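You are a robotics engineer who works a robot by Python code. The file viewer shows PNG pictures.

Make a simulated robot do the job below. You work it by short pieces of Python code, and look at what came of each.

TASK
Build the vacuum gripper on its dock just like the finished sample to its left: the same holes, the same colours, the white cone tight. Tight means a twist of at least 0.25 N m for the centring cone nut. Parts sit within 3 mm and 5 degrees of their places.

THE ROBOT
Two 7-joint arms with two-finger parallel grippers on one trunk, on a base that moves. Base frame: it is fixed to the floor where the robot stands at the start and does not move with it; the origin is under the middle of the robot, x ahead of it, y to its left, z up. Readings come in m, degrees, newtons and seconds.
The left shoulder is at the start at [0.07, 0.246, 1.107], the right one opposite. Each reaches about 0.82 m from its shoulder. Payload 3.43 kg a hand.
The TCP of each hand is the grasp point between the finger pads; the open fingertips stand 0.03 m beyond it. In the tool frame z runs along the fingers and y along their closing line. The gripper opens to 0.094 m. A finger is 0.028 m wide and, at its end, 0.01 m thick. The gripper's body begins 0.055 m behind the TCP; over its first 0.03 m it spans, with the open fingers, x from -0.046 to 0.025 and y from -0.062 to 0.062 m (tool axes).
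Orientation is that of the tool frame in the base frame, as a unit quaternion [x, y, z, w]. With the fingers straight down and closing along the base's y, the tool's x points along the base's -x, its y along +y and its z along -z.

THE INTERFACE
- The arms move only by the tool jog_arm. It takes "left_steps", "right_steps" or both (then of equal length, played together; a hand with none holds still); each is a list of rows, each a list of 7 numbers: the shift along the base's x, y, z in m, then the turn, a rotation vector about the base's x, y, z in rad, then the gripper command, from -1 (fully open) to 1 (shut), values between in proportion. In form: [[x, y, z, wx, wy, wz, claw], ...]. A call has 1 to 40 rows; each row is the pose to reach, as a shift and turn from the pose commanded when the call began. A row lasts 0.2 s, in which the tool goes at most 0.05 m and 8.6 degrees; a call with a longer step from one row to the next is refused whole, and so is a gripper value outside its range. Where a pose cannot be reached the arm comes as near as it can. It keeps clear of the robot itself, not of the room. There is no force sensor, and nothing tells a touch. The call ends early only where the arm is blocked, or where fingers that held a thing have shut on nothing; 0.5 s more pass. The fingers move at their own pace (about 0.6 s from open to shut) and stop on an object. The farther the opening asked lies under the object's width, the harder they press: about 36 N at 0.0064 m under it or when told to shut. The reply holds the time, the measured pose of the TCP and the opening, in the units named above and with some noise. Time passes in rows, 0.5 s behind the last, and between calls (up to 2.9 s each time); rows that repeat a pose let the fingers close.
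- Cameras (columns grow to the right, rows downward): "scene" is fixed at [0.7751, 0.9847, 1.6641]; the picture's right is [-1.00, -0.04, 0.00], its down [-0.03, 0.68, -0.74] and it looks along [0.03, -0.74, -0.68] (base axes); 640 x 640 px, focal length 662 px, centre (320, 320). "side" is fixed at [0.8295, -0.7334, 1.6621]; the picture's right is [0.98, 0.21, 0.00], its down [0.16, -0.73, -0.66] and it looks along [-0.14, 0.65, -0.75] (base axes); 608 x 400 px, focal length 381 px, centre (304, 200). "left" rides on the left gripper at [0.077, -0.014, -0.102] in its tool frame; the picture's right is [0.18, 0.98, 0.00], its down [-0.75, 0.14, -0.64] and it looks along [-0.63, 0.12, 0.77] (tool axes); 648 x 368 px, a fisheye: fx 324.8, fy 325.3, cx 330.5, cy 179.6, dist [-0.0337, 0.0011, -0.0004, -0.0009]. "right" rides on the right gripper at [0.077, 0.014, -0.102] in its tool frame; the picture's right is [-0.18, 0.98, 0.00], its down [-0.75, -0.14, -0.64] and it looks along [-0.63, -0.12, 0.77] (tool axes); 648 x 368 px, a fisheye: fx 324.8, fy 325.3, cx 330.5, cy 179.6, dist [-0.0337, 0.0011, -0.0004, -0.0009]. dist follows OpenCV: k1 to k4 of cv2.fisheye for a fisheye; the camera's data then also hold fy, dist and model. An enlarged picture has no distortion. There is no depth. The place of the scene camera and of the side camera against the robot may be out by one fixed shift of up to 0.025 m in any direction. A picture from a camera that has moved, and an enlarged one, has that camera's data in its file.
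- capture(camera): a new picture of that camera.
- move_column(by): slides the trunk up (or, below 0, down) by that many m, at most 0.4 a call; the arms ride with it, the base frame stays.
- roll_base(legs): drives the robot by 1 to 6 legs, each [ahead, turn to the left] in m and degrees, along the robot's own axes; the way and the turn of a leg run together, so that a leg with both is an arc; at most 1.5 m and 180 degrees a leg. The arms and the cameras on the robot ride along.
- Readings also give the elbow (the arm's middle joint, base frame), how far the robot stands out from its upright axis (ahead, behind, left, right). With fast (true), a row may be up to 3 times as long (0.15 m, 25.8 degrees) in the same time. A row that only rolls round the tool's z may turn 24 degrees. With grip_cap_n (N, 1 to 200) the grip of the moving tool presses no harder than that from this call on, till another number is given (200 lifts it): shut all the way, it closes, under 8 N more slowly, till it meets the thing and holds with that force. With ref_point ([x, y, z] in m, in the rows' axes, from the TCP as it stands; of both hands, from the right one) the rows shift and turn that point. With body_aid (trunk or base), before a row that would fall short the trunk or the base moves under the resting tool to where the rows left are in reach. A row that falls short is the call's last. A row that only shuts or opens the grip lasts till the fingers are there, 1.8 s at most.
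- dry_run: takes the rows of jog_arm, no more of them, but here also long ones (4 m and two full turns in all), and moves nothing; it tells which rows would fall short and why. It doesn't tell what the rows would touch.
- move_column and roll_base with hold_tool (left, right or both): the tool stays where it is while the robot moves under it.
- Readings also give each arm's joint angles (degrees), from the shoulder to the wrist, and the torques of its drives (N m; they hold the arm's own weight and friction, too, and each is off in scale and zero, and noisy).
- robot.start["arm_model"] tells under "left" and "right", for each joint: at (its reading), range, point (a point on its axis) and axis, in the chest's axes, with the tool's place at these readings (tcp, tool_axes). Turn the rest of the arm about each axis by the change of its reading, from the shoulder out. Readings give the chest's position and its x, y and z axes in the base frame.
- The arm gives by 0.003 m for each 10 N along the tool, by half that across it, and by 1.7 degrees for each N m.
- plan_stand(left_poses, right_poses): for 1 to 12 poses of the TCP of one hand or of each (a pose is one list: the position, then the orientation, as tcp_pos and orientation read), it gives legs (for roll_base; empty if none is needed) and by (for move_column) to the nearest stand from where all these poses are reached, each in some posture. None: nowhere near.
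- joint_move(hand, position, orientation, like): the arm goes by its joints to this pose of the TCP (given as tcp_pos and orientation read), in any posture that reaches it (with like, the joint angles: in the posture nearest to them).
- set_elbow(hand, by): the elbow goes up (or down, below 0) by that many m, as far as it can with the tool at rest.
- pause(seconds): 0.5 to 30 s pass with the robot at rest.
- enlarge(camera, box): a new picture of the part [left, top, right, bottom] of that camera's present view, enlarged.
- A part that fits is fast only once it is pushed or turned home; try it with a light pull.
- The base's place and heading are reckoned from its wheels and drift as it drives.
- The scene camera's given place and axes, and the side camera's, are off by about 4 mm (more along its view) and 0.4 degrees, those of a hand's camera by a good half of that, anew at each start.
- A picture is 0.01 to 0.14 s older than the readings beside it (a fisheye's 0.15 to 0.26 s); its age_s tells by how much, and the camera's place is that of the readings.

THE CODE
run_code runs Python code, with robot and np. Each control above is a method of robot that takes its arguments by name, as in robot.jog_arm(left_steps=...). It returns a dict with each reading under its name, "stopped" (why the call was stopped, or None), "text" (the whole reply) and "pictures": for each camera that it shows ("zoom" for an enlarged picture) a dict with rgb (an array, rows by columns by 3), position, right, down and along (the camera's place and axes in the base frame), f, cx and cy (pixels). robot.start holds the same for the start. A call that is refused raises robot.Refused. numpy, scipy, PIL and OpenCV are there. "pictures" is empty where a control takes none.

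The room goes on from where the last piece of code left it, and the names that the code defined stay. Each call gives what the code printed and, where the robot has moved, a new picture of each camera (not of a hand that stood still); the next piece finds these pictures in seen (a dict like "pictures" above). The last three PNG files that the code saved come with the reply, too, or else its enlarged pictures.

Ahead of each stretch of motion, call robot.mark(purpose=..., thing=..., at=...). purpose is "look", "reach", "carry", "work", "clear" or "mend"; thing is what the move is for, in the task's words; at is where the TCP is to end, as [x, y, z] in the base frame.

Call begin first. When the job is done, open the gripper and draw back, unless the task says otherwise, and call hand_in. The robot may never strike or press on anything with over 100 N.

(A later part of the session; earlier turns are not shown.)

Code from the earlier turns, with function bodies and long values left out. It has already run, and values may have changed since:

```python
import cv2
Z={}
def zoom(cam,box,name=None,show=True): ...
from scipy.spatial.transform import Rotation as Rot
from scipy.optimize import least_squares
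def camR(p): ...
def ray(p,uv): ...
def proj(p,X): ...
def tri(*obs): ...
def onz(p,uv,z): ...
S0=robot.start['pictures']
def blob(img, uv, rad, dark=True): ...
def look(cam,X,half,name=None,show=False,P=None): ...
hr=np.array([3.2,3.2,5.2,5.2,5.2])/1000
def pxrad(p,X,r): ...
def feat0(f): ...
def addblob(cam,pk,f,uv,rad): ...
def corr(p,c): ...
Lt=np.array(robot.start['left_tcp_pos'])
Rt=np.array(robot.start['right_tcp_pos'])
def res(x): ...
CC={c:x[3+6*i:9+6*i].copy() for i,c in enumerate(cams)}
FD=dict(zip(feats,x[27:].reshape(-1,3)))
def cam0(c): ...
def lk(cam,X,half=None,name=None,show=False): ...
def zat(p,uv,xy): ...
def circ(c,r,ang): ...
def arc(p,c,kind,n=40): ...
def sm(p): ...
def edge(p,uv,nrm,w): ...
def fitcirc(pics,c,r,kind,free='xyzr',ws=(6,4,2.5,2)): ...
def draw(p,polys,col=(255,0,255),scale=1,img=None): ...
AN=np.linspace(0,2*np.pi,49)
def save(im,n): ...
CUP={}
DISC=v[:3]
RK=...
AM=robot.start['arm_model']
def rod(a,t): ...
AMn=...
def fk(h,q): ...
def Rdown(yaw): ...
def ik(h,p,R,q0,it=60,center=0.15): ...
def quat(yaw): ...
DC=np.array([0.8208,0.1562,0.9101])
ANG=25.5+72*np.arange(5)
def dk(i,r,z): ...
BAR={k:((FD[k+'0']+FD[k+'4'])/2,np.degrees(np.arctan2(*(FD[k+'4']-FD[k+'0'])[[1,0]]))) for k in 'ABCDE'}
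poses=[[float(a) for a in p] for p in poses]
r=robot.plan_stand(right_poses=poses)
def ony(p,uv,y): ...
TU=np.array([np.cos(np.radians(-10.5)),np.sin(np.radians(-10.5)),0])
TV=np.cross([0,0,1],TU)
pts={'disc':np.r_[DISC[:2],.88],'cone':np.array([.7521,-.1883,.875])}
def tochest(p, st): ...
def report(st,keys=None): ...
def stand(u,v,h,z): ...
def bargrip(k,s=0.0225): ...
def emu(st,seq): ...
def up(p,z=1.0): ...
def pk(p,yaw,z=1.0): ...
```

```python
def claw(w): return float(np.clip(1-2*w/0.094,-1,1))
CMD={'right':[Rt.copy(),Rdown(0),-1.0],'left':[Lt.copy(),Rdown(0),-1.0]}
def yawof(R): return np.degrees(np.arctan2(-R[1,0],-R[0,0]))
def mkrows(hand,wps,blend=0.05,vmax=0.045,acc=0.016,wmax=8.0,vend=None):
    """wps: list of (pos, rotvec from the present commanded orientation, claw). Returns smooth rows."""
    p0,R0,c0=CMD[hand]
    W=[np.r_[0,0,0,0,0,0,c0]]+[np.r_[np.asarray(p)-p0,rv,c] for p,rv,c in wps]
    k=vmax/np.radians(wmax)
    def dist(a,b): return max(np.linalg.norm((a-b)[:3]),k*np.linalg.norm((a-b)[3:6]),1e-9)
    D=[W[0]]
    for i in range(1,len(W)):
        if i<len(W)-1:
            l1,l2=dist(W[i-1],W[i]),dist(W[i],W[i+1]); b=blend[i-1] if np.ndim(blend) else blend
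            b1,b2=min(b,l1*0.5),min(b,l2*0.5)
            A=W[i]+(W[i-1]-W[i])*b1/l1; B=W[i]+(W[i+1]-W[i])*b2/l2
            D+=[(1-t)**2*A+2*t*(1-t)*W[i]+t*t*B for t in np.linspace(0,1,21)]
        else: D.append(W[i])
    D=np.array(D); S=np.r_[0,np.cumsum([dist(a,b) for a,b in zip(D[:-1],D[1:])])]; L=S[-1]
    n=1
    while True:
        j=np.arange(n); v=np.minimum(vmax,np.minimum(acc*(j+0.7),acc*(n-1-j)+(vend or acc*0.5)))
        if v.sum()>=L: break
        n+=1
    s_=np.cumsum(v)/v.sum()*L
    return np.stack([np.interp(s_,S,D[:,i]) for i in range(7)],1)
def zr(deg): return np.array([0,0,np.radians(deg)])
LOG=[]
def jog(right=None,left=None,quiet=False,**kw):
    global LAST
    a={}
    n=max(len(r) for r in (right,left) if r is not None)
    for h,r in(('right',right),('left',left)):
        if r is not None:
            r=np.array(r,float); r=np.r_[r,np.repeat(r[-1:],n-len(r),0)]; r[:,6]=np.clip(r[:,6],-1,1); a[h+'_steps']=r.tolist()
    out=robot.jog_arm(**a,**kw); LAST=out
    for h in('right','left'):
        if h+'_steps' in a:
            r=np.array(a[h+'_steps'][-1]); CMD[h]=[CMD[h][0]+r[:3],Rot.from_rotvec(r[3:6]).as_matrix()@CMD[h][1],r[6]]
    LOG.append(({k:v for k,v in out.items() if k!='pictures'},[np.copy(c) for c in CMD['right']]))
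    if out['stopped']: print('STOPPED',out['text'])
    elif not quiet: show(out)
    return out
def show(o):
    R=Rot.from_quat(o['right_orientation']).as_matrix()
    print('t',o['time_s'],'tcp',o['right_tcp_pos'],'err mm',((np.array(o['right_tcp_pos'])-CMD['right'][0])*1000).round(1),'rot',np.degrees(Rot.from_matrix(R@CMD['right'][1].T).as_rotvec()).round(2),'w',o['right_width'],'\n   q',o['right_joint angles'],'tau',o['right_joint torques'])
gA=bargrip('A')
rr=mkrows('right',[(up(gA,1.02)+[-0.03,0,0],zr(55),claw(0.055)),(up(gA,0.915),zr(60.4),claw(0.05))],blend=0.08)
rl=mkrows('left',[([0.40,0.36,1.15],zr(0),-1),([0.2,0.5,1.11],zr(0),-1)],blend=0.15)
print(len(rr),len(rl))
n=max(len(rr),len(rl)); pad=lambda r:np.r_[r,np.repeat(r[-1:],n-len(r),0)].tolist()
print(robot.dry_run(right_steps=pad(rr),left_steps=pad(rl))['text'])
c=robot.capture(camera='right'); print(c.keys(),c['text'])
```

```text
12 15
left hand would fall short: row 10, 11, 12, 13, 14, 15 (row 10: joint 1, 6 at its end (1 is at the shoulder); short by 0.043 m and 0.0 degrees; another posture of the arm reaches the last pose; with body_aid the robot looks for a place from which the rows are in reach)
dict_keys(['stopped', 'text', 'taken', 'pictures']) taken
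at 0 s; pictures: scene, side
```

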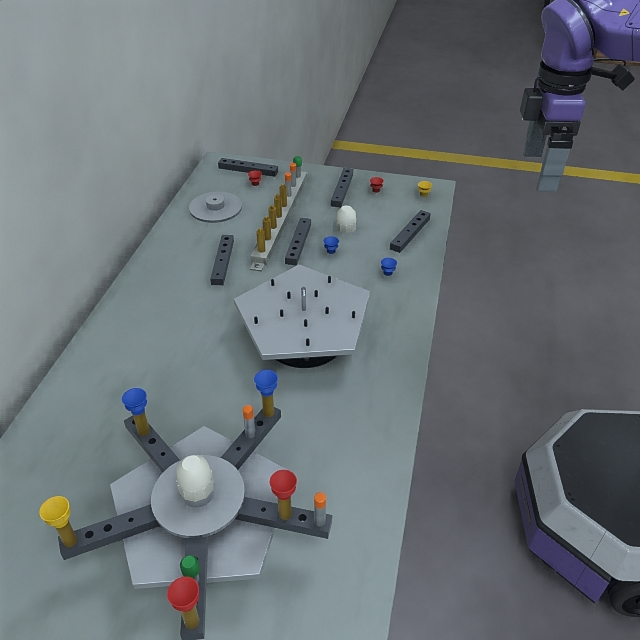

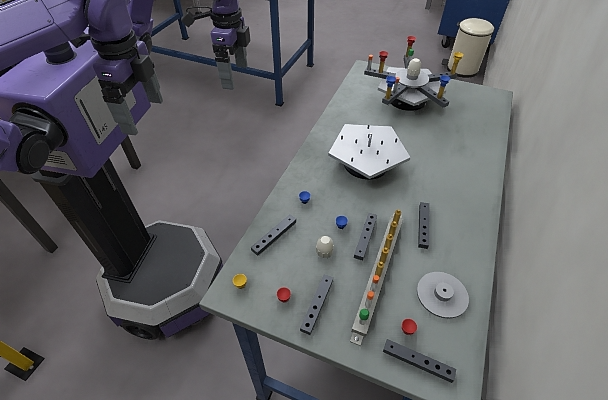

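```python
rl=mkrows('left',[([0.43,0.38,1.13],zr(0),-1),([0.25,0.58,1.09],zr(0),-1)],blend=0.15)
n=max(len(rr),len(rl))
t=robot.dry_run(right_steps=pad(rr),left_steps=pad(rl))['text']; print(t)
if 'every row' in t:
    robot.mark(purpose='reach',thing='gripper arm bar 1',at=gA.tolist())
    o=jog(right=rr,left=rl); print(o['text']); print({a:b for a,b in o['pictures']['right'].items() if a!='rgb'} if 'right' in o['pictures'] else o['pictures'].keys())
```

```text
left hand would fall short: row 11, 12, 13, 14, 15, 16 (row 11: joint 1, 6 at its end (1 is at the shoulder); short by 0.041 m and 0.0 degrees; another posture of the arm reaches the last pose; with body_aid the robot looks for a place from which the rows are in reach)
at 0 s; pictures: scene, side
```

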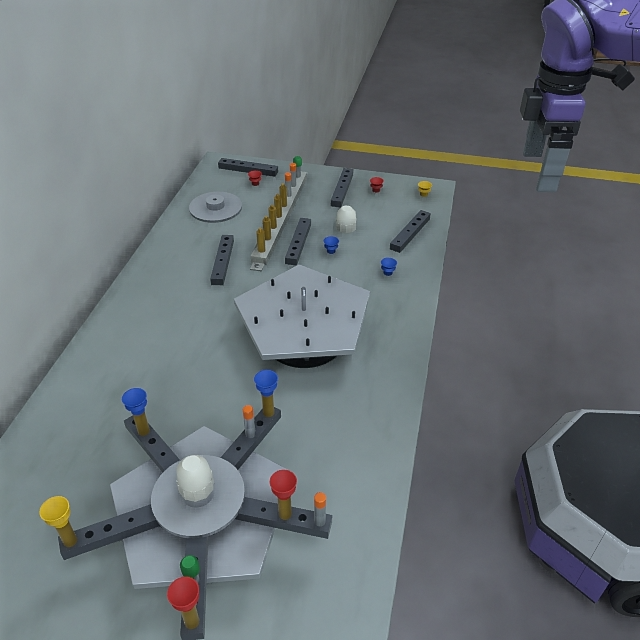

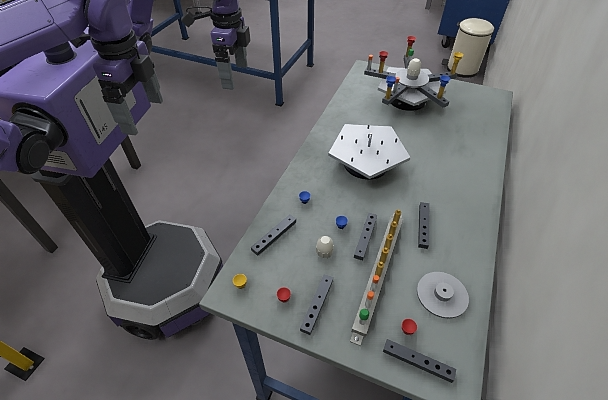

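```python
cands=[[([0.43,0.38,1.05],zr(0),-1),([0.2,0.6,0.95],zr(0),-1)],[([0.43,0.38,1.0],zr(0),-1),([0.2,0.6,0.85],zr(0),-1)],[([0.45,0.40,1.13],zr(0),-1),([0.30,0.68,1.06],zr(0),-1)],[([0.42,0.33,0.98],zr(0),-1),([0.18,0.50,0.75],zr(0),-1)]]
for c in cands:
    rl=mkrows('left',c,blend=0.15); n=max(len(rr),len(rl))
    print(n,robot.dry_run(right_steps=pad(rr),left_steps=pad(rl))['text'])
```

```text
17 every row is in reach
18 every row is in reach
17 left hand would fall short: row 12, 13, 14, 15, 16, 17 (row 12: joint 1, 6 at its end (1 is at the shoulder); short by 0.037 m and 0.0 degrees; another posture of the arm reaches the last pose; with body_aid the robot looks for a place from which the rows are in reach)
18 every row is in reach
at 0 s; pictures: scene, side
```

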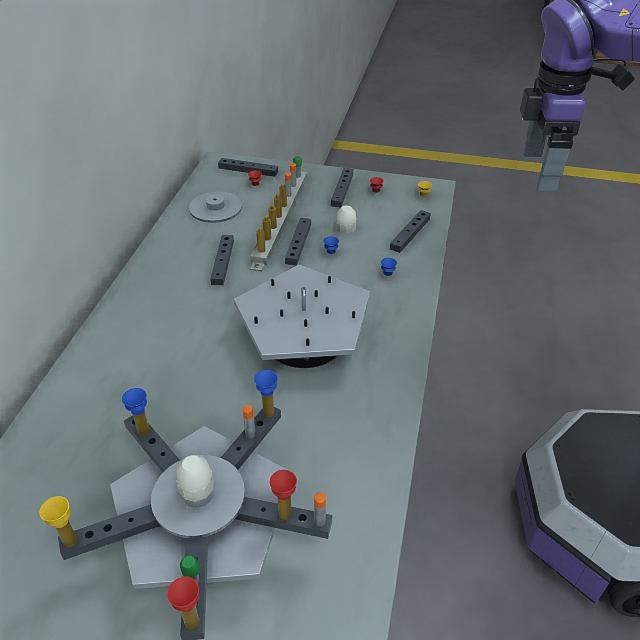

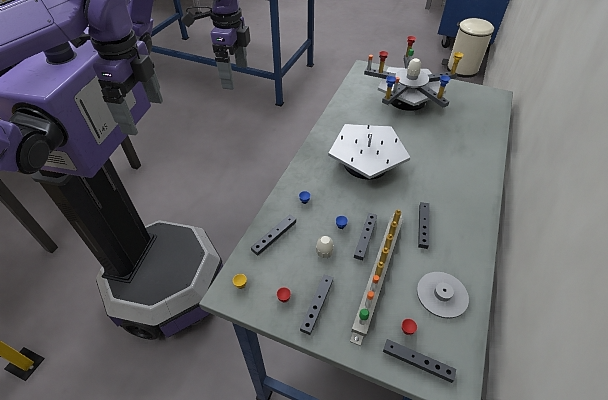

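```python
rl=mkrows('left',cands[0],blend=0.15)
rr=mkrows('right',[(up(gA,1.02)+[-0.03,0,0],zr(55),claw(0.055)),(up(gA,0.915),zr(60.4),claw(0.05))],blend=0.08,vmax=0.033,acc=0.01)
print(len(rr),len(rl))
robot.mark(purpose='reach',thing='first arm bar',at=gA.tolist())
o=jog(right=rr,left=rl); print(o['text']); print(o['pictures'].keys())
```

```text
16 17
t 4.0 tcp [0.6347, -0.14, 0.9148] err mm [ 1.3  0.7 -0.2] rot [-0.2  -0.12 -0.24] w 0.0519 
   q [97.8, 19.8, 74.6, 58.7, -46.3, -100.0, 7.8] tau [18.12, 0.45, 9.66, -1.12, -0.01, 0.01, 0.02]
time_s: 4.0
left_tcp_pos: [0.2008, 0.6009, 0.9501]
left_orientation: [0.0, 1.0, -0.001, 0.001]
left_width: 0.094
left_joint angles: [114.4, 133.8, 86.0, 117.0, -43.9, -141.6, 37.4]
left_joint torques: [-1.25, -4.3, 7.03, 1.25, -0.06, -0.03, -0.05]
left_elbow: [-0.089, 0.4774, 1.0353]
right_tcp_pos: [0.6347, -0.14, 0.9148]
right_orientation: [-0.501, 0.865, -0.002, 0.0]
right_width: 0.0519
right_joint angles: [97.8, 19.8, 74.6, 58.7, -46.3, -100.0, 7.8]
right_joint torques: [18.12, 0.45, 9.66, -1.12, -0.01, 0.01, 0.02]
right_elbow: [0.3499, -0.3178, 1.1375]
left joints allow a turn about the tool's z of: [220.0, -180.0]
right joints allow a turn about the tool's z of: [200.0, -190.0]
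trunk travel left (down, up): [-0.687, 0.153]
robot x, y, heading: [0.0002, -0.002, -0.1]
stands out: [0.69, 0.272, 0.662, 0.393]
chest position: [-0.0002, -0.0003, 1.1067]
chest axes: [[1.0, 0.0, -0.0002], [0.0, 1.0, -0.0002], [0.0002, 0.0002, 1.0]]
dict_keys([])
at 4 s; pictures: scene, right, left, side
```

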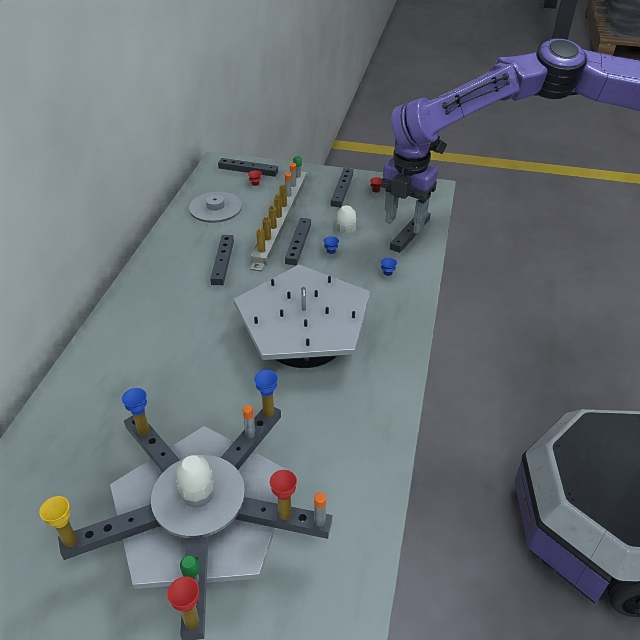

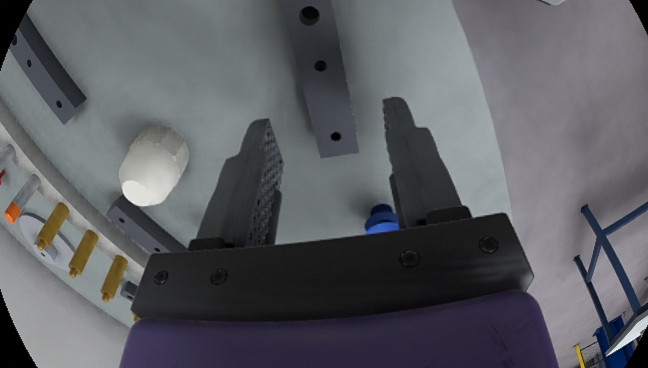

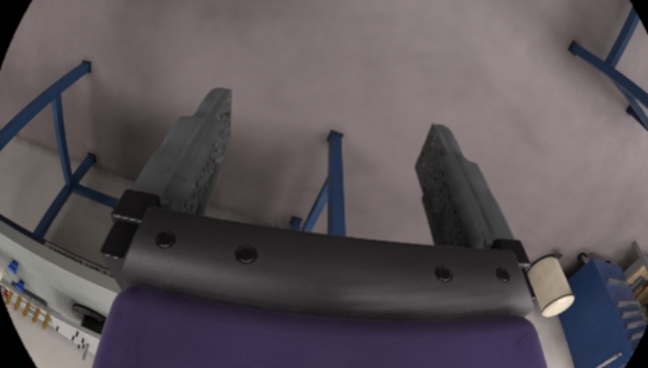

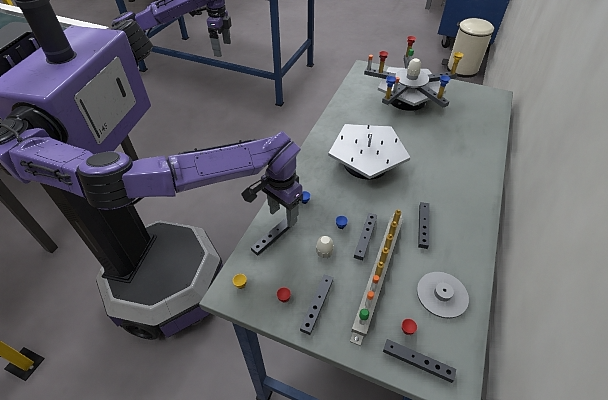

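```python
H=seen['right']; print({a:b for a,b in H.items() if a!='rgb'})
H2=robot.capture(camera='right')['pictures']['right']; print({a:b for a,b in H2.items() if a!='rgb'})
def fingerbox(p,R,w):
    out=[]
    for s_ in(-1,1):
        out.append([p+R@np.array(v) for v in [(-.014,s_*w/2,.03),(.014,s_*w/2,.03),(.014,s_*(w/2+.01),.03),(-.014,s_*(w/2+.01),.03),(-.014,s_*w/2,.03)]])
    return out
p=np.array(LAST['right_tcp_pos']);R=Rot.from_quat(LAST['right_orientation']).as_matrix()
a=lk('scene',p+[0,0,.02],None,'h1s'); b=lk('side',p+[0,0,.02],None,'h1d')
save(draw(a,fingerbox(p,R,.0519)),'a'); save(draw(b,fingerbox(p,R,.0519),scale=1.5),'b')
hz=zoom('right',[230,0,430,200],'h1z',False); Z['h1']=H
print({a:b for a,b in hz.items() if a!='rgb'})
save(draw(hz,fingerbox(p,R,.0519)+[circ(FD['A%d'%i],hr[i],AN) for i in range(3)]),'c')
```

```text
{'position': array([ 0.5836, -0.1985,  1.0166]), 'right': array([-0.7621,  0.6474, -0.0029]), 'down': array([0.4958, 0.5865, 0.6405]), 'along': array([ 0.4163,  0.4867, -0.768 ]), 'f': 324.8, 'cx': 330.5, 'cy': 179.6, 'fy': 325.3, 'dist': array([-0.0337,  0.0011, -0.0004, -0.0009]), 'model': 'fisheye', 'age_s': 0.197}
{'position': array([ 0.5836, -0.1985,  1.0166]), 'right': array([-0.7621,  0.6474, -0.0029]), 'down': array([0.4958, 0.5865, 0.6405]), 'along': array([ 0.4163,  0.4867, -0.768 ]), 'f': 324.8, 'cx': 330.5, 'cy': 179.6, 'fy': 325.3, 'dist': array([-0.0337,  0.0011, -0.0004, -0.0009]), 'model': 'fisheye', 'age_s': 0.197}
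{'position': array([ 0.5836, -0.1985,  1.0166]), 'right': array([-0.7621,  0.6474, -0.0029]), 'down': array([0.4958, 0.5865, 0.6405]), 'along': array([ 0.4163,  0.4867, -0.768 ]), 'f': 891.5, 'cx': 325.7, 'cy': 585.3, 'age_s': 0.197}
at 4 s; pictures: a.png, b.png, c.png
```

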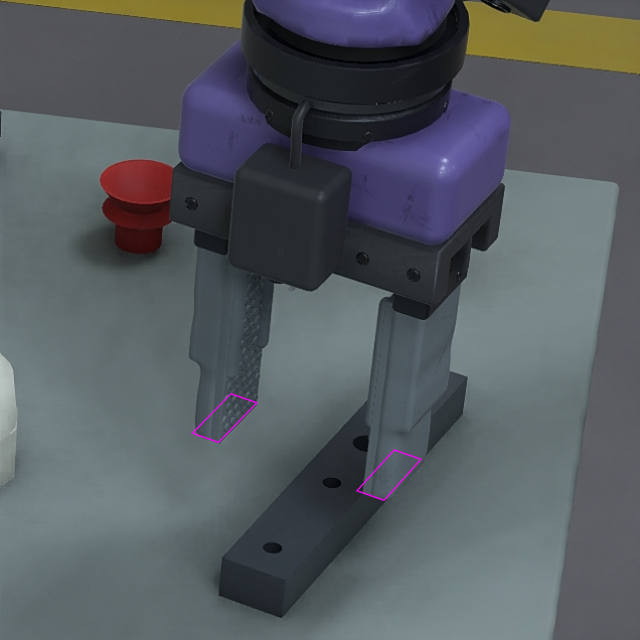

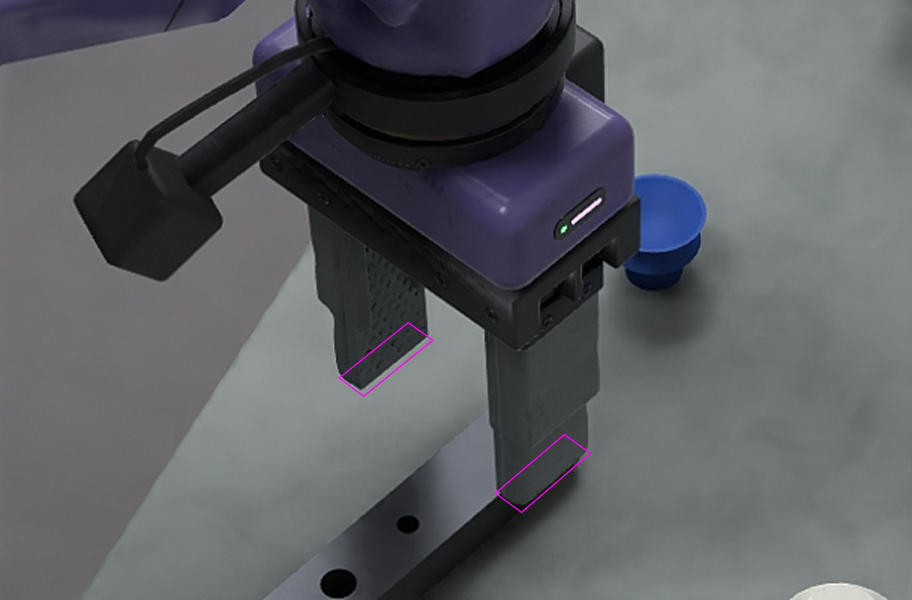

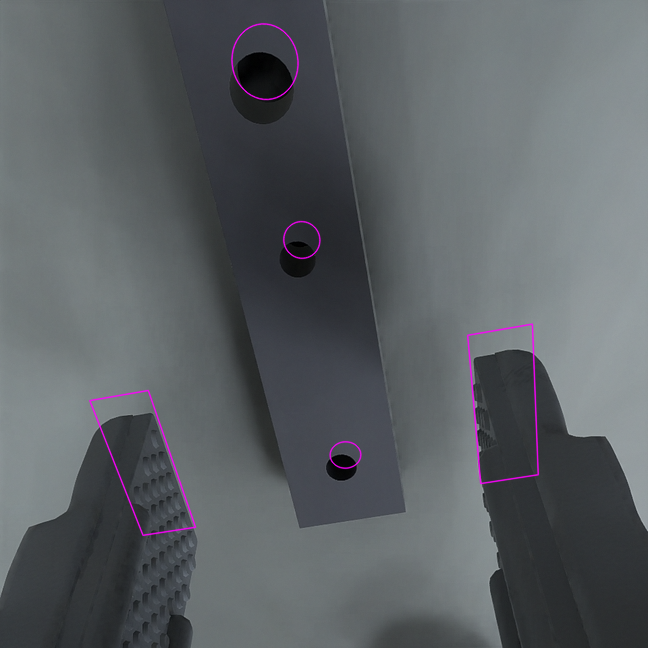

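```python
# nominal hand camera in the tool frame
_R=Rot.from_quat(LAST['right_orientation']).as_matrix(); print(_R.T@(H['position']-LAST['right_tcp_pos']),camR(H)@_R)
_R0=Rdown(0); print(_R0.T@(S0['right']['position']-Rt),camR(S0['right'])@_R0)
def hcorr(p,c):
    # correction given in the camera's own axes
    C=camR(p); q=dict(p); q['position']=p['position']+C.T@c[:3]
    C2=Rot.from_rotvec(c[3:6]).as_matrix().T@C; q['right'],q['down'],q['along']=C2; return q
_C=camR(S0['right']); HC=np.r_[_C@CC['right0'][:3],_C@CC['right0'][3:]]; print(HC*1000)
def hzoom(H,X,half=50,c=None):
    u,v=proj(hcorr(H,HC if c is None else c),X)
    return zoom('right',[max(u-half,0),max(v-half,0),min(u+half,648),min(v+half,368)])
def ccurve(c,r,an): return circ(c,r,an),circ(c,r,an+1e-3)
def lcurve(a,b,n=30,m=0.05):
    t=np.linspace(m,1-m,n)[:,None]; P=a+(np.asarray(b)-a)*t; return P,P+(np.asarray(b)-a)*1e-3
def fitgen(model,v0,ws=(8,5,3,2),prior=None,scale=1e-3):
    """model(v)-> list of (pic, pts, pts+tangent)"""
    v=np.array(v0,float)
    for w in ws:
        D=[]
        for p,P,Q in model(v):
            uv=proj(p,P); tg=proj(p,Q)-uv; nr=np.stack([tg[:,1],-tg[:,0]],-1); nr/=np.linalg.norm(nr,axis=1)[:,None]+1e-12
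            e,g=edge(p,uv,nr,w); h_,w_=p['rgb'].shape[:2]
            ok=(uv[:,0]>3)&(uv[:,1]>3)&(uv[:,0]<w_-3)&(uv[:,1]<h_-3)&(g>2.0)
            D.append((nr,e,ok))
        def f(y):
            r=[((proj(p,P)-e)*nr).sum(1)[ok] for (p,P,Q),(nr,e,ok) in zip(model(y),D)]
            f.parts=r
            r=np.concatenate(r); r=np.sign(r)*0.6*np.sqrt(np.log1p((r/0.6)**2))
            return np.r_[r,(y-v0)/prior] if prior is not None else r
        so=least_squares(f,v,x_scale=scale); v=so.x
    f(v)
    return v,[(len(r),round(float(np.median(np.abs(r))),2)) if len(r) else (0,0) for r in f.parts]
A40=np.linspace(0,2*np.pi,40,endpoint=False)
zB=hzoom(H,FD['B0']); zC=hzoom(H,(FD['C0']+FD['C1'])/2)
for z_ in(hz,zB,zC): sm(z_)
def model(v):
    return [(hcorr(z_,v),*ccurve(FD[f],r,A40)) for z_,f,r in[(hz,'A0',.0033),(hz,'A1',.0033),(hz,'A2',.00525),(zB,'B0',.0033),(zB,'B1',.0033),(zC,'C0',.0033),(zC,'C1',.0033)]]
ims=[draw(hcorr(z_,HC),[circ(FD[k+str(i)],hr[i],AN) for i in range(3)]) for z_,k in[(hz,'A'),(zB,'B'),(zC,'C')]]
for im,n in zip(ims,'abc'): save(im,n)
```

```text
[ 0.0764  0.0149 -0.1017] [[-0.1823  0.9832 -0.0009]
 [-0.7542 -0.1404 -0.6415]
 [-0.6309 -0.1163  0.7671]]
[ 0.078   0.0151 -0.1023] [[-0.1829  0.9831  0.0006]
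 [-0.7536 -0.1398 -0.6423]
 [-0.6314 -0.118   0.7664]]
[ 0.1265 -0.9698 -2.6621  2.4269  0.6207  0.3229]
at 4 s; pictures: a.png, b.png, c.png
```

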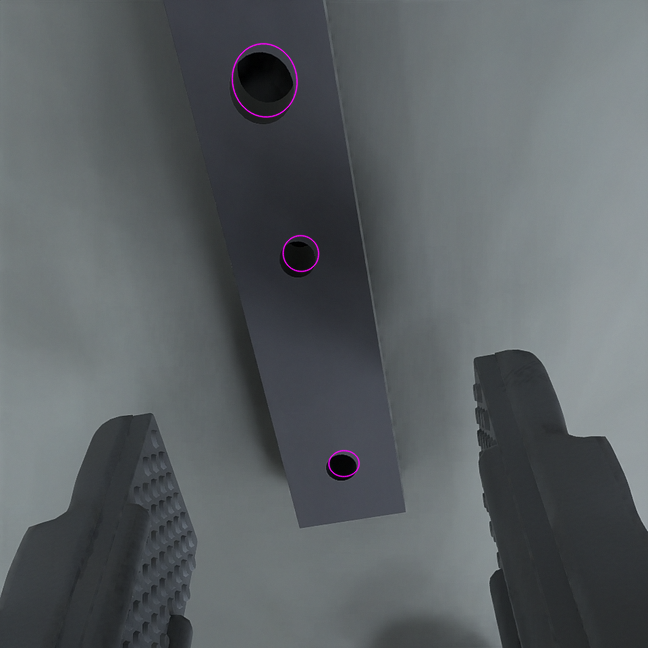

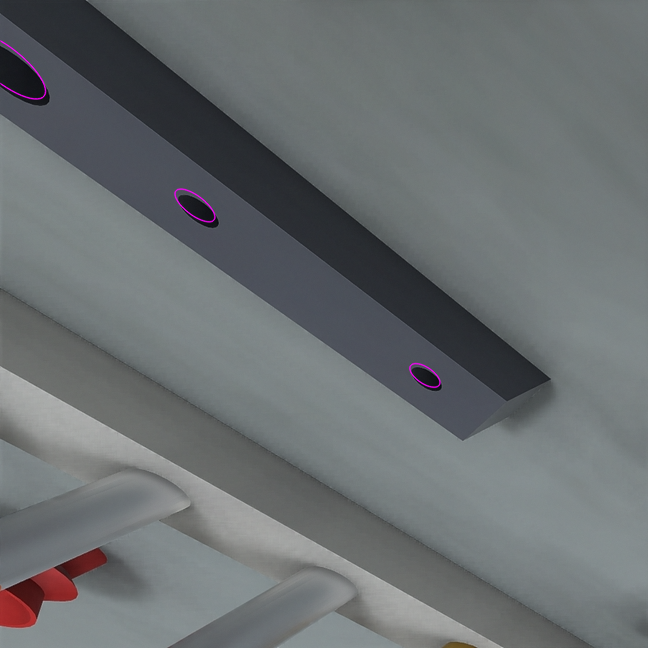

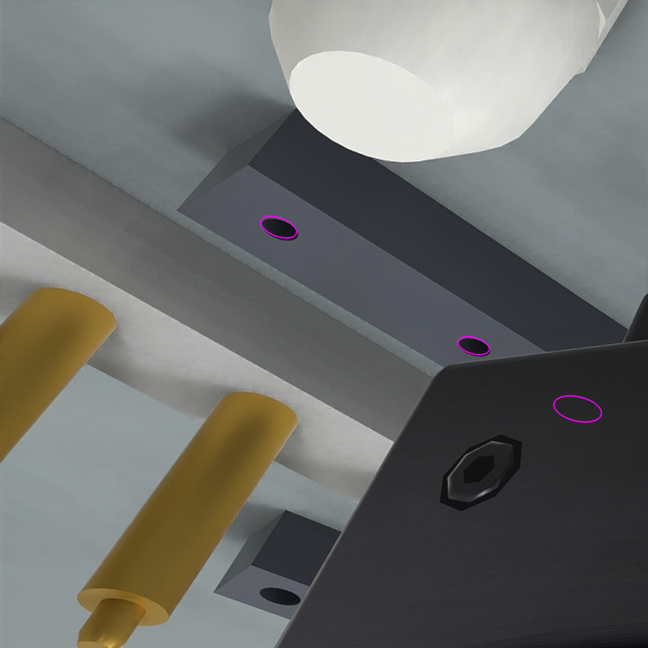

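```python
seeds=[(hz,'A0',(341.5,467.5)),(hz,'A1',(297.5,259.5)),(hz,'A2',(262,88)),(zB,'B0',(427,378.5)),(zB,'B1',(198.5,210)),(zC,'C0',(280.5,229)),(zC,'C1',(474,347))]
so=least_squares(lambda v:np.r_[np.concatenate([proj(hcorr(z_,v),FD[f])-uv for z_,f,uv in seeds]),(v-HC)/0.005],HC,x_scale=1e-3); print(so.x*1000,so.fun.round(1))
v,e=fitgen(model,so.x,ws=(2,2,1.5),prior=0.005); print(v*1000,e)
HC1=v
Tc_nom=np.array([0.077,0.014,-0.102]); Cc_nom=camR({'right':[-0.1826,0.9832,0],'down':[-0.7539,-0.1401,-0.6419],'along':[-0.6311,-0.1172,0.7668]})
def toolfromcam(p):
    R=camR(p).T@Cc_nom; return p['position']-R@Tc_nom,R
p,R=toolfromcam(H); print(p,CMD['right'][0],np.degrees(Rot.from_matrix(R@CMD['right'][1].T).as_rotvec()))
p,R=toolfromcam(S0['right']); print(p,Rt)
```

```text
[ 0.9184 -1.9465 -3.321   1.1153 -0.7396 -0.6839] [ 0.   0.1  0.7 -0.3 -0.2  0.  -0.1  0.2  0.2  0.5 -0.6 -0.1  0.1 -0.2  0.2 -0.2 -0.1 -0.3 -0.3 -0.2]
[ 0.79   -1.9638 -3.5664  1.0573  0.1745  0.272 ] [(40, 0.34), (40, 0.32), (40, 0.65), (40, 0.25), (40, 0.29), (40, 0.28), (40, 0.29)]
[ 0.6341 -0.139   0.9145] [ 0.6334 -0.1407  0.915 ] [-0.1885 -0.0587 -0.2242]
[ 0.3763 -0.1935  1.2292] [ 0.3773 -0.1945  1.2289]
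at 4 s; pictures: none, as the robot has not moved
```

```python
def goto(wps,**kw):
    """wps: (pos, yaw or None, claw or None) with absolute continuous yaw"""
    global YAW
    out=[];c=CMD['right'][2];y=YAW
    for p,yy,cc in wps:
        y=y if yy is None else yy; c=c if cc is None else cc
        out.append((p,zr(y-YAW),c))
    return mkrows('right',out,**kw)
_jog=jog
def jog(right=None,**kw):
    global YAW
    o=_jog(right=right,**kw)
    if right is not None: YAW+=np.degrees(np.array(right)[-1][5])
    return o
YAW=60.4
def withgrip(rows,c):
    r=rows[-1].copy(); r[6]=c; return np.r_[rows,[r]]
rows=withgrip(goto([(gA,None,claw(0.036))],acc=0.01),1)
o=jog(rows)
H=robot.capture(camera='right')['pictures']['right']; Z['gA']=H
gz=zoom('right',[230,0,430,200],'gAz',True)
lk('scene',gA,None,'a',True); lk('side',gA,None,'b',True)
```

```text
t 5.7 tcp [0.6324, -0.1402, 0.8724] err mm [-1.   0.5 -0.6] rot [-0.31  0.08 -0.14] w 0.023 
   q [94.6, 19.2, 72.5, 58.1, -49.3, -94.7, 5.3] tau [17.98, 0.17, 9.46, -1.09, -0.01, 0.12, 0.02]
at 6 s; pictures: scene, right, side, gAz.png, a.png, b.png
```

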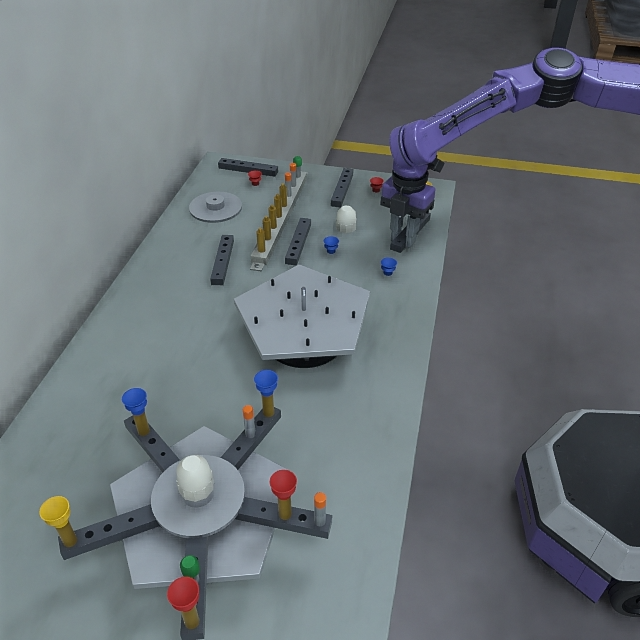

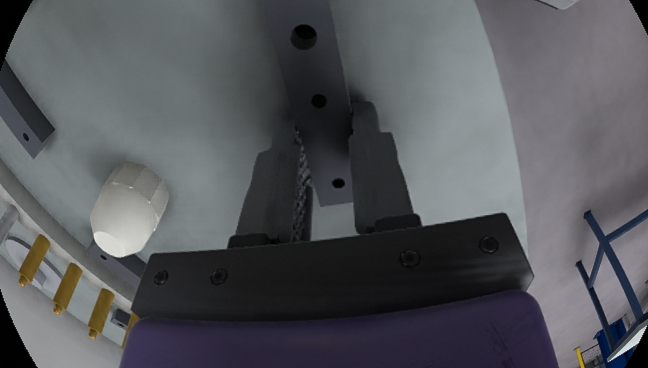

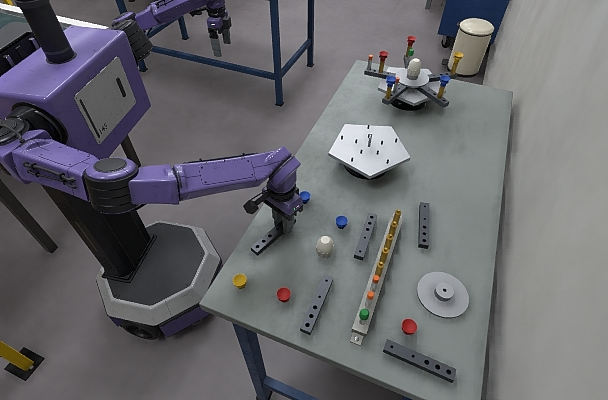

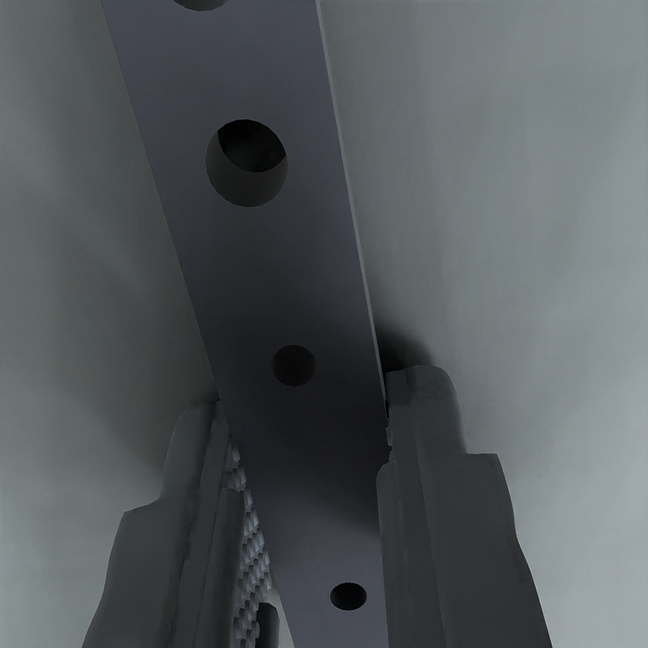

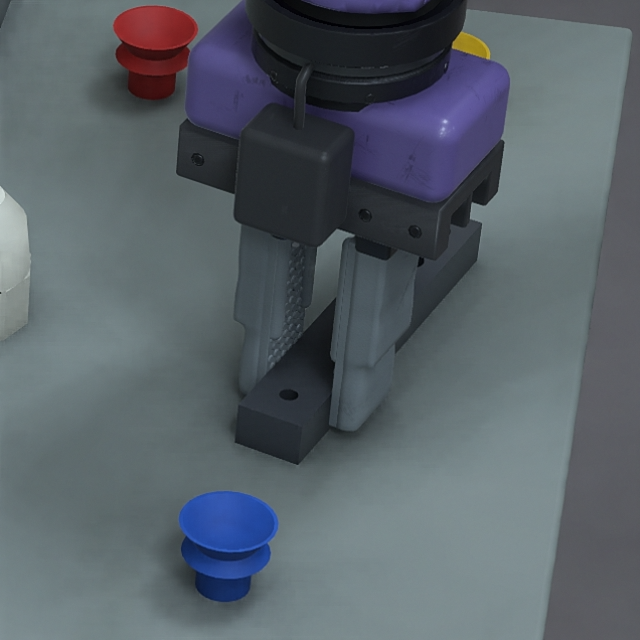

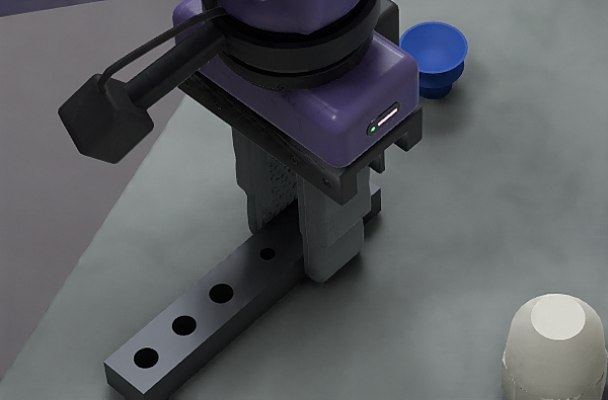

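```python
def emu(st,seq):
    rows=[]
    for p,yaw in seq:
        c=tochest(p,st)+[0,0,1.107]
        rows.append([*map(float,c-CMD['right'][0]),0,0,float(np.radians(yaw-st[2]-YAW)),1])
    try: return robot.dry_run(right_steps=rows)['text']
    except robot.Refused as e: return 'REF '+str(e)
for u_,v_,h in ((.47,0.01,2),):
    st=stand(u_,v_,h,1.107); print(st)
    print(emu(st,pk(dk(2,.0625,.943),-10.5)+pk(bargrip('B'),79.4)+pk(dk(3,.0625,.943),61.5)+pk(bargrip('C'),81.5)+pk(dk(1,.0625,.943),97.5)))
    print(emu(st,pk(bargrip('D'),89.8)+pk(dk(4,.0625,.943),133.5)+pk(bargrip('E'),-12.9)+pk(dk(0,.0625,.943),25.5)+pk(pts['disc'],25)))
    print(emu(st,pk(pts['cone'],90)+pk(dk(0,0,.985),170,1.02)+[(dk(0,0,.985),y) for y in(250,170,90,0,-50)]))
    print(emu(st,pk(pts['rk7'],79.5,1.05)+pk(dk(2,.157,.97),-10.5,1.05)+pk(dk(3,.157,.97),61.5,1.05)+pk(dk(1,.157,.97),97.5,1.05)+pk(dk(0,.157,.97),25.5,1.05)))
    st=stand(u_,v_,h,1.25); print(st)
    via=np.array([0.77,-0.05,1.0]); via2=np.array([0.72,-0.05,0.92])
    print(emu(st,[(via,45),(via2,45)]+pk(pts['b2'],45,.91)+[(via2,45),(via,45)]+pk(dk(3,.157,1.0),61.5,1.04)))
    print(emu(st,[(via,45),([.74,-.25,.95],45)]+pk(pts['r1'],45,.92)+pk(pts['y'],45,.91)+[([.74,-.25,.95],45)]+pk(dk(0,.157,1.0),25.5,1.05)))
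```

```text
[np.float64(0.38540952772982817), np.float64(0.16758903077185272), 2, 1.107]
every row is in reach
every row is in reach
every row is in reach
every row is in reach
[np.float64(0.38540952772982817), np.float64(0.16758903077185272), 2, 1.25]
every row is in reach
every row is in reach
at 6 s; pictures: scene, side
```

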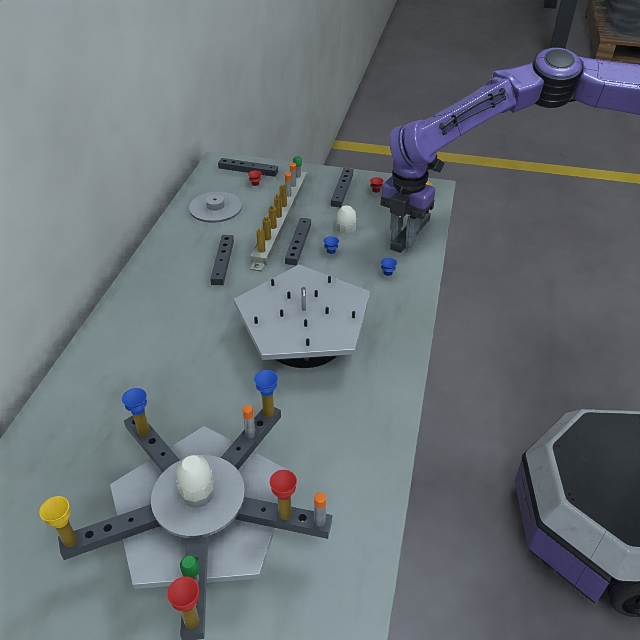

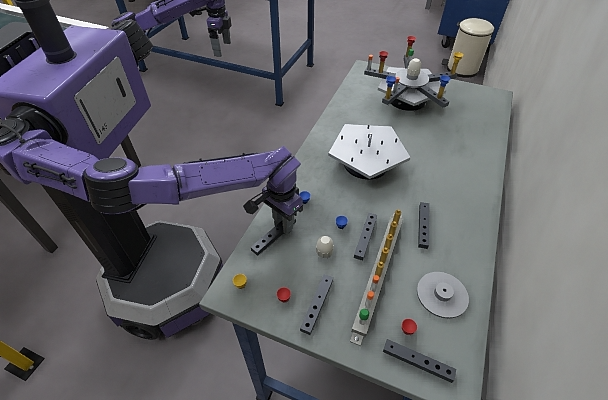

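```python
print([onz(cam0('side'),uv,0).round(2) for uv in[(279,105),(135,168),(52,251),(184,38)]])
ST=stand(.47,.01,2,1.107)
def arcs(legs,s=(0.0002,-0.002,-0.1)):
    x,y,h=s; h=np.radians(h)
    for L,t in legs:
        t=np.radians(t); c=L*np.sinc(t/2/np.pi); x+=c*np.cos(h+t/2); y+=c*np.sin(h+t/2); h+=t
    return np.array([x,y,np.degrees(h)])
so=least_squares(lambda v:(arcs([(v[0],v[1]),(v[0],v[2])])-ST[:3])*[100,100,1],[.2,40,-40]); legs=[[float(so.x[0]),float(so.x[1])],[float(so.x[0]),float(so.x[2])]]; print(legs)
tgt=dk(2,.0625,.943)
c=tochest(up(tgt,1.01),ST)+[0,0,1.107]; print(c)
robot.mark(purpose='carry',thing='first arm bar',at=tgt.tolist())
o=jog(goto([(up(gA,0.97),None,None),(c,-12.5,None)],blend=0.06))
o=robot.roll_base(legs=legs); LAST=o; print(o['text'])
```

```text
[array([0.13, 1.57, 0.  ]), array([-0.58,  0.73, -0.  ]), array([-0.69,  0.07,  0.  ]), array([-1. ,  2.4,  0. ])]
[[0.2161200192658192, 46.671831082828255], [0.2161200192658192, -44.57183108282826]]
[ 0.3737 -0.013   1.01  ]
t 9.0 tcp [0.3726, -0.0136, 1.0107] err mm [-1.1 -0.6  0.7] rot [-0.13 -0.1  -0.02] w 0.023 
   q [135.7, 19.9, 64.4, 113.8, -28.1, -82.6, 113.2] tau [11.52, 2.56, 9.24, -3.51, 0.13, 0.06, 0.04]
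time_s: 14.0
left_tcp_pos: [0.5462, 0.7929, 0.9502]
left_orientation: [-0.031, 1.0, 0.0, 0.0]
left_width: 0.094
left_joint angles: [114.3, 133.7, 86.0, 116.9, -44.0, -141.4, 37.2]
left_joint torques: [-1.47, -4.79, 7.29, 1.26, 0.01, 0.01, 0.0]
left_elbow: [0.2607, 0.6514, 1.0315]
right_tcp_pos: [0.7562, 0.1906, 1.0109]
right_orientation: [0.078, 0.997, 0.0, 0.001]
right_width: 0.023
right_joint angles: [135.7, 20.0, 64.3, 113.8, -28.1, -82.3, 112.8]
right_joint torques: [10.8, 2.02, 9.09, -3.82, 0.11, 0.01, -0.01]
right_elbow: [0.6788, -0.1228, 1.2982]
trunk travel left (down, up): [-0.687, 0.153]
robot x, y, heading: [0.3841, 0.1826, 3.5]
stands out: [0.426, 0.272, 0.663, 0.387]
chest position: [0.3848, 0.1804, 1.1078]
chest axes: [[0.998, 0.0632, -0.0009], [-0.0632, 0.998, 0.0], [0.0009, 0.0001, 1.0]]
at 14 s; pictures: scene, right, left, side
```

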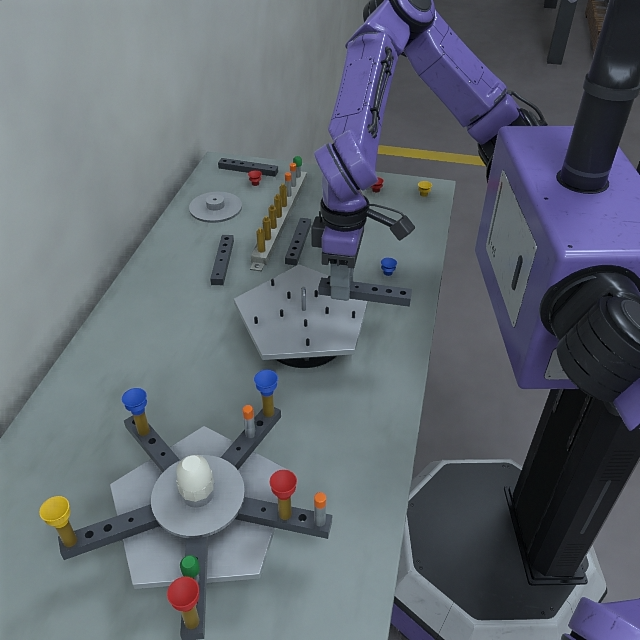

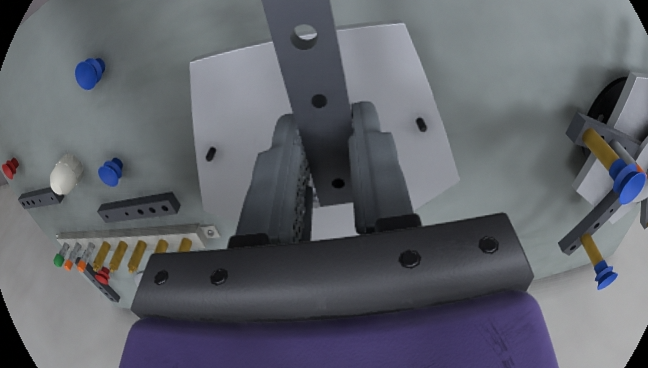

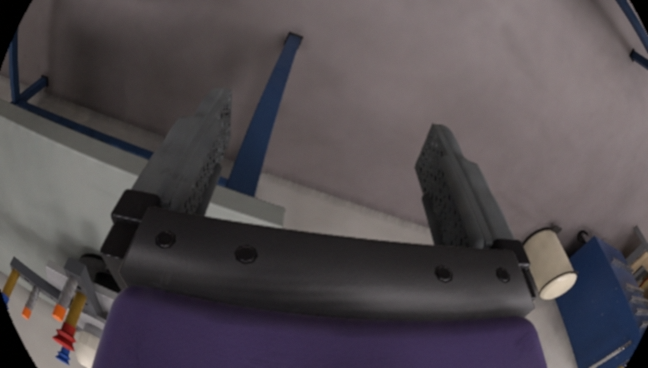

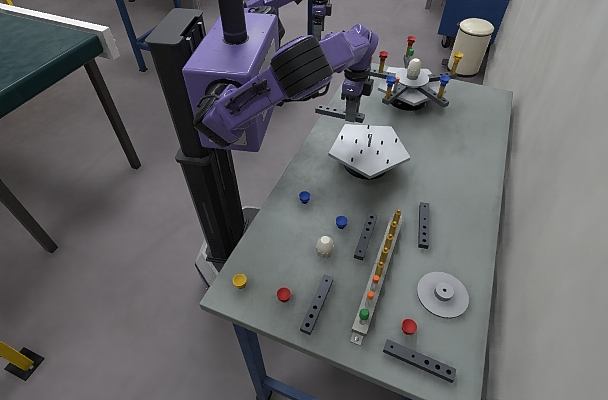

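```python
def sil(p,c,r,z0,z1,ax=np.array([0,0,1.]),n=12):
    c=np.asarray(c,float); d=c+ax*(z0+z1)/2-p['position']; s_=np.cross(ax,d); s_/=np.linalg.norm(s_)
    return [(p,*lcurve(c+k*r*s_+ax*z0,c+k*r*s_+ax*z1,n)) for k in(-1,1)]
def dockmodel(v):
    out=[]
    for p in(Z['docks'],Z['dockd']):
        for i in range(5):
            for r in(.04,.085):
                a=v[2]+np.radians(72*i); out+=sil(p,[v[0]+r*v[4]*np.cos(a),v[1]+r*v[4]*np.sin(a),0.9101],v[3],0.001,0.009,n=6)
    return out
v,e=fitgen(dockmodel,[DC[0],DC[1],np.radians(25.5),.003,1],ws=(3,2,2),prior=np.array([1,.0002,1,1,1])); print(v,np.degrees(v[2]),np.mean([x[1] for x in e]))
for p in(Z['docks'],Z['dockd']):
    print(np.array([fitcirc([p],dk(i,r,.9101),.003,'near',free='xy',ws=(3,2))[0][:2]-dk(i,r,0)[:2] for i in range(5) for r in(.04,.085)]).T*1000)
def pent(v):
    out=[]
    for p in(Z['s3c'],Z['d2c']):
        c=[np.array([v[0]+v[4]*np.cos(v[3]+np.radians(36+72*i)),v[1]+v[4]*np.sin(v[3]+np.radians(36+72*i)),v[2]]) for i in range(6)]
        out+=[(p,*lcurve(c[i],c[i+1])) for i in range(5)]
    return out
v,e=fitgen(pent,[DC[0],DC[1],.9101,np.radians(25.5),.124],ws=(3,2,2)); print(v,np.degrees(v[3]),e)
p=np.array(LAST['right_tcp_pos'])
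a=lk('scene',p+[-.03,0,-.02],None,'a',True); b=lk('side',p+[-.03,0,-.02],None,'b',True)
```

```text
[0.8208 0.1563 0.4449 0.0029 0.9997] 25.49050681968804 0.12475
[[-0.009  -0.0051  0.0329  0.0279  0.0318  0.0477 -0.0133  0.0181  0.0063  0.0103]
 [ 0.133   0.065   0.0713  0.0693  0.1034  0.124   0.0991  0.1423  0.0901  0.1521]]
[[ 0.0568  0.0357 -0.0808  0.0726  0.0252  0.0945  0.0168 -0.0077 -0.0133 -0.0056]
 [ 0.3426  0.32    0.5425  0.232   0.3867  0.2523  0.3664  0.4478  0.443   0.3558]]
[0.8207 0.1565 0.9096 0.4447 0.1245] 25.477013818807162 [(30, 0.48), (30, 0.07), (30, 0.34), (30, 0.36), (30, 0.06), (30, 0.14), (30, 0.32), (30, 0.09), (30, 0.52), (30, 0.22)]
at 14 s; pictures: a.png, b.png
```

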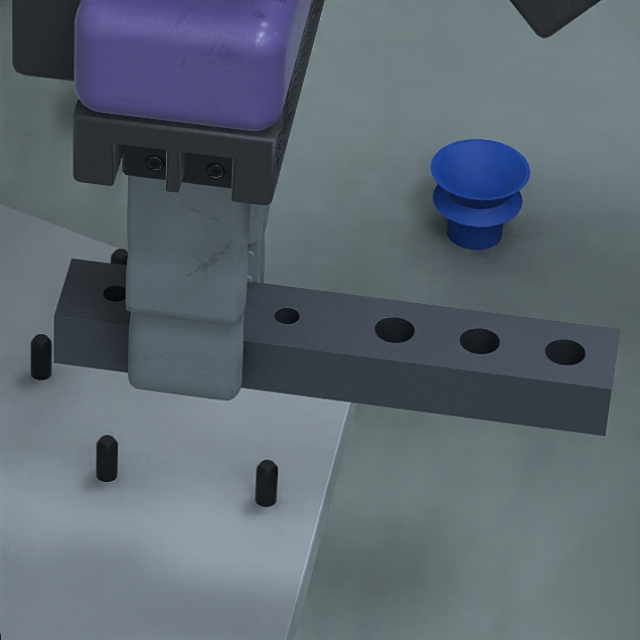

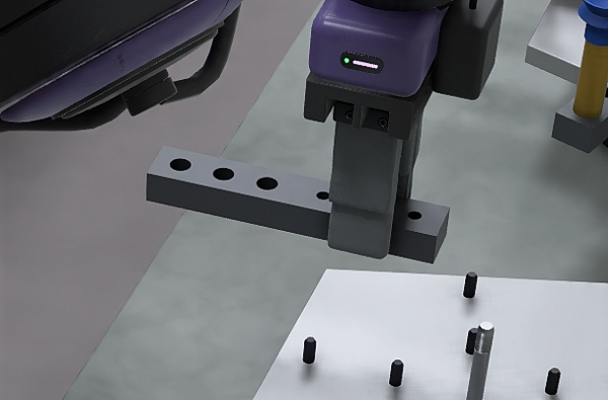

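```python
DC=np.array([0.8208,0.15642,0.9100]); ANG=25.49+72*np.arange(5)
hs=np.array([0,45,73,95,117])/1000; hr=np.array([3.3,3.3,5.25,5.25,5.25])/1000
def barR(v): return Rot.from_euler('ZYX',v[3:6]).as_matrix()
def barcurves(v,pics,holes=range(5),lines=True):
    # v[:3]: top face, midway between the dowel holes; x outward
    R=barR(v); T=lambda P:(np.asarray(P)-[.0225,0,0])@R.T+v[:3]; out=[]
    for p in pics:
        for i in holes:
            P,Q=ccurve([hs[i],0,0],hr[i],A40[::2]); out.append((p,T(P),T(Q)))
        if lines:
            loc=R.T@(p['position']-v[:3]); sy=np.sign(loc[1])*.012; x0,x1=-.014,.130; ex=x1 if loc[0]>0 else x0
            for a,b,n in [([x0,.012,0],[x1,.012,0],20),([x0,-.012,0],[x1,-.012,0],20),([x0,sy,-.016],[x1,sy,-.016],20),([x0,-.012,0],[x0,.012,0],6),([x1,-.012,0],[x1,.012,0],6),([ex,-.012,-.016],[ex,.012,-.016],6)]:
                P,Q=lcurve(np.array(a),np.array(b),n); out.append((p,T(P),T(Q)))
    return out
def gradimg(p):
    if '_g' not in p:
        I=cv2.GaussianBlur(p['rgb'].astype(np.float32),(0,0),1.5); p['_g']=(cv2.Sobel(I,cv2.CV_32F,1,0)/8,cv2.Sobel(I,cv2.CV_32F,0,1)/8)
    return p['_g']
def coarse(curves,rng=(.004,.004,.003),step=.0005):
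    """translation that best puts the curves on edges"""
    g=[np.arange(-r,r+1e-9,step) if r else np.zeros(1) for r in rng]; D=np.stack(np.meshgrid(*g,indexing='ij'),-1).reshape(-1,3); sc=np.zeros(len(D))
    byp={}
    for p,P,Q in curves: byp.setdefault(id(p),[p,[],[]]); byp[id(p)][1].append(P); byp[id(p)][2].append(Q)
    for p,P,Q in byp.values():
        P=np.concatenate(P);Q=np.concatenate(Q); uv=proj(p,P); tg=proj(p,Q)-uv; nr=np.stack([tg[:,1],-tg[:,0]],-1); nr/=np.linalg.norm(nr,axis=1)[:,None]+1e-12
        m=P.mean(0); duv=np.round(proj(p,m+D)-proj(p,m)).astype(int); un,inv=np.unique(duv,axis=0,return_inverse=True)
        gx,gy=gradimg(p); h_,w_=gx.shape[:2]; q=np.floor(uv).astype(int)[None]+un[:,None]
        X=np.clip(q[...,0],0,w_-1);Y=np.clip(q[...,1],0,h_-1)
        val=np.linalg.norm(gx[Y,X]*nr[None,:,:1]+gy[Y,X]*nr[None,:,1:],axis=-1)
        sc+=np.sqrt(val).sum(1)[inv.ravel()]
    return D[np.argmax(sc)]
def overlay(curves,names='ab',crop=None):
    ims={}
    for p,P,Q in curves:
        im=ims.setdefault(id(p),[p,p['rgb'].copy(),[]]); im[2].append(proj(p,P))
    for (p,im,uv),n in zip(ims.values(),names):
        uv=np.concatenate(uv); lo=np.maximum(uv.min(0)-50,0).astype(int); hi=np.minimum(uv.max(0)+60,im.shape[1::-1]).astype(int)
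        k=min(600/(hi-lo).max(),4); im=cv2.resize(im[lo[1]:hi[1],lo[0]:hi[0]],None,fx=k,fy=k,interpolation=cv2.INTER_CUBIC)
        for u in (uv-lo)*k: cv2.circle(im,(int(u[0]),int(u[1])),1,(255,0,255),-1)
        save(im,n)
def fitbar(c,yaw,pics=None,rng=(.004,.004,.003),show=True):
    u=np.array([np.cos(np.radians(yaw)),np.sin(np.radians(yaw)),0])
    pics=pics or [lk(k,c+0.035*u-[0,0,.005]) for k in('scene','side')]
    v=np.r_[c,np.radians(yaw),0,0]
    v[:3]+=coarse(barcurves(v,pics),rng)
    v,e=fitgen(lambda y:barcurves(y,pics),v,ws=(5,3,2,2),prior=np.array([.01,.01,.01,.05,.05,.01]))
    print('bar',v[:3].round(4),'yaw,pitch,roll',np.degrees(v[3:]).round(2),'res',np.median([x[1] for x in e]))
    if show: overlay(barcurves(v,pics))
    return v
X1=tri((a,(287,316)),(b,(323.5,195.5)));X4=tri((a,(565,352)),(b,(180,164)));print(X1,X4)
u=X4[0]-X1[0];u/=np.linalg.norm(u)
vb=fitbar(X1[0]-u*.0225,np.degrees(np.arctan2(u[1],u[0])),[a,b])
print(dk(2,.0625,.926),ANG[2])
```

```text
(array([0.7349, 0.1926, 0.9934]), [0.09, 0.09]) (array([0.6636, 0.2034, 0.9932]), [0.11, 0.11])
bar [0.7571 0.1891 0.9935] yaw,pitch,roll [171.42   0.33  -0.08] res 0.31
[0.7593 0.1678 0.926 ] 169.49
at 14 s; pictures: a.png, b.png
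```

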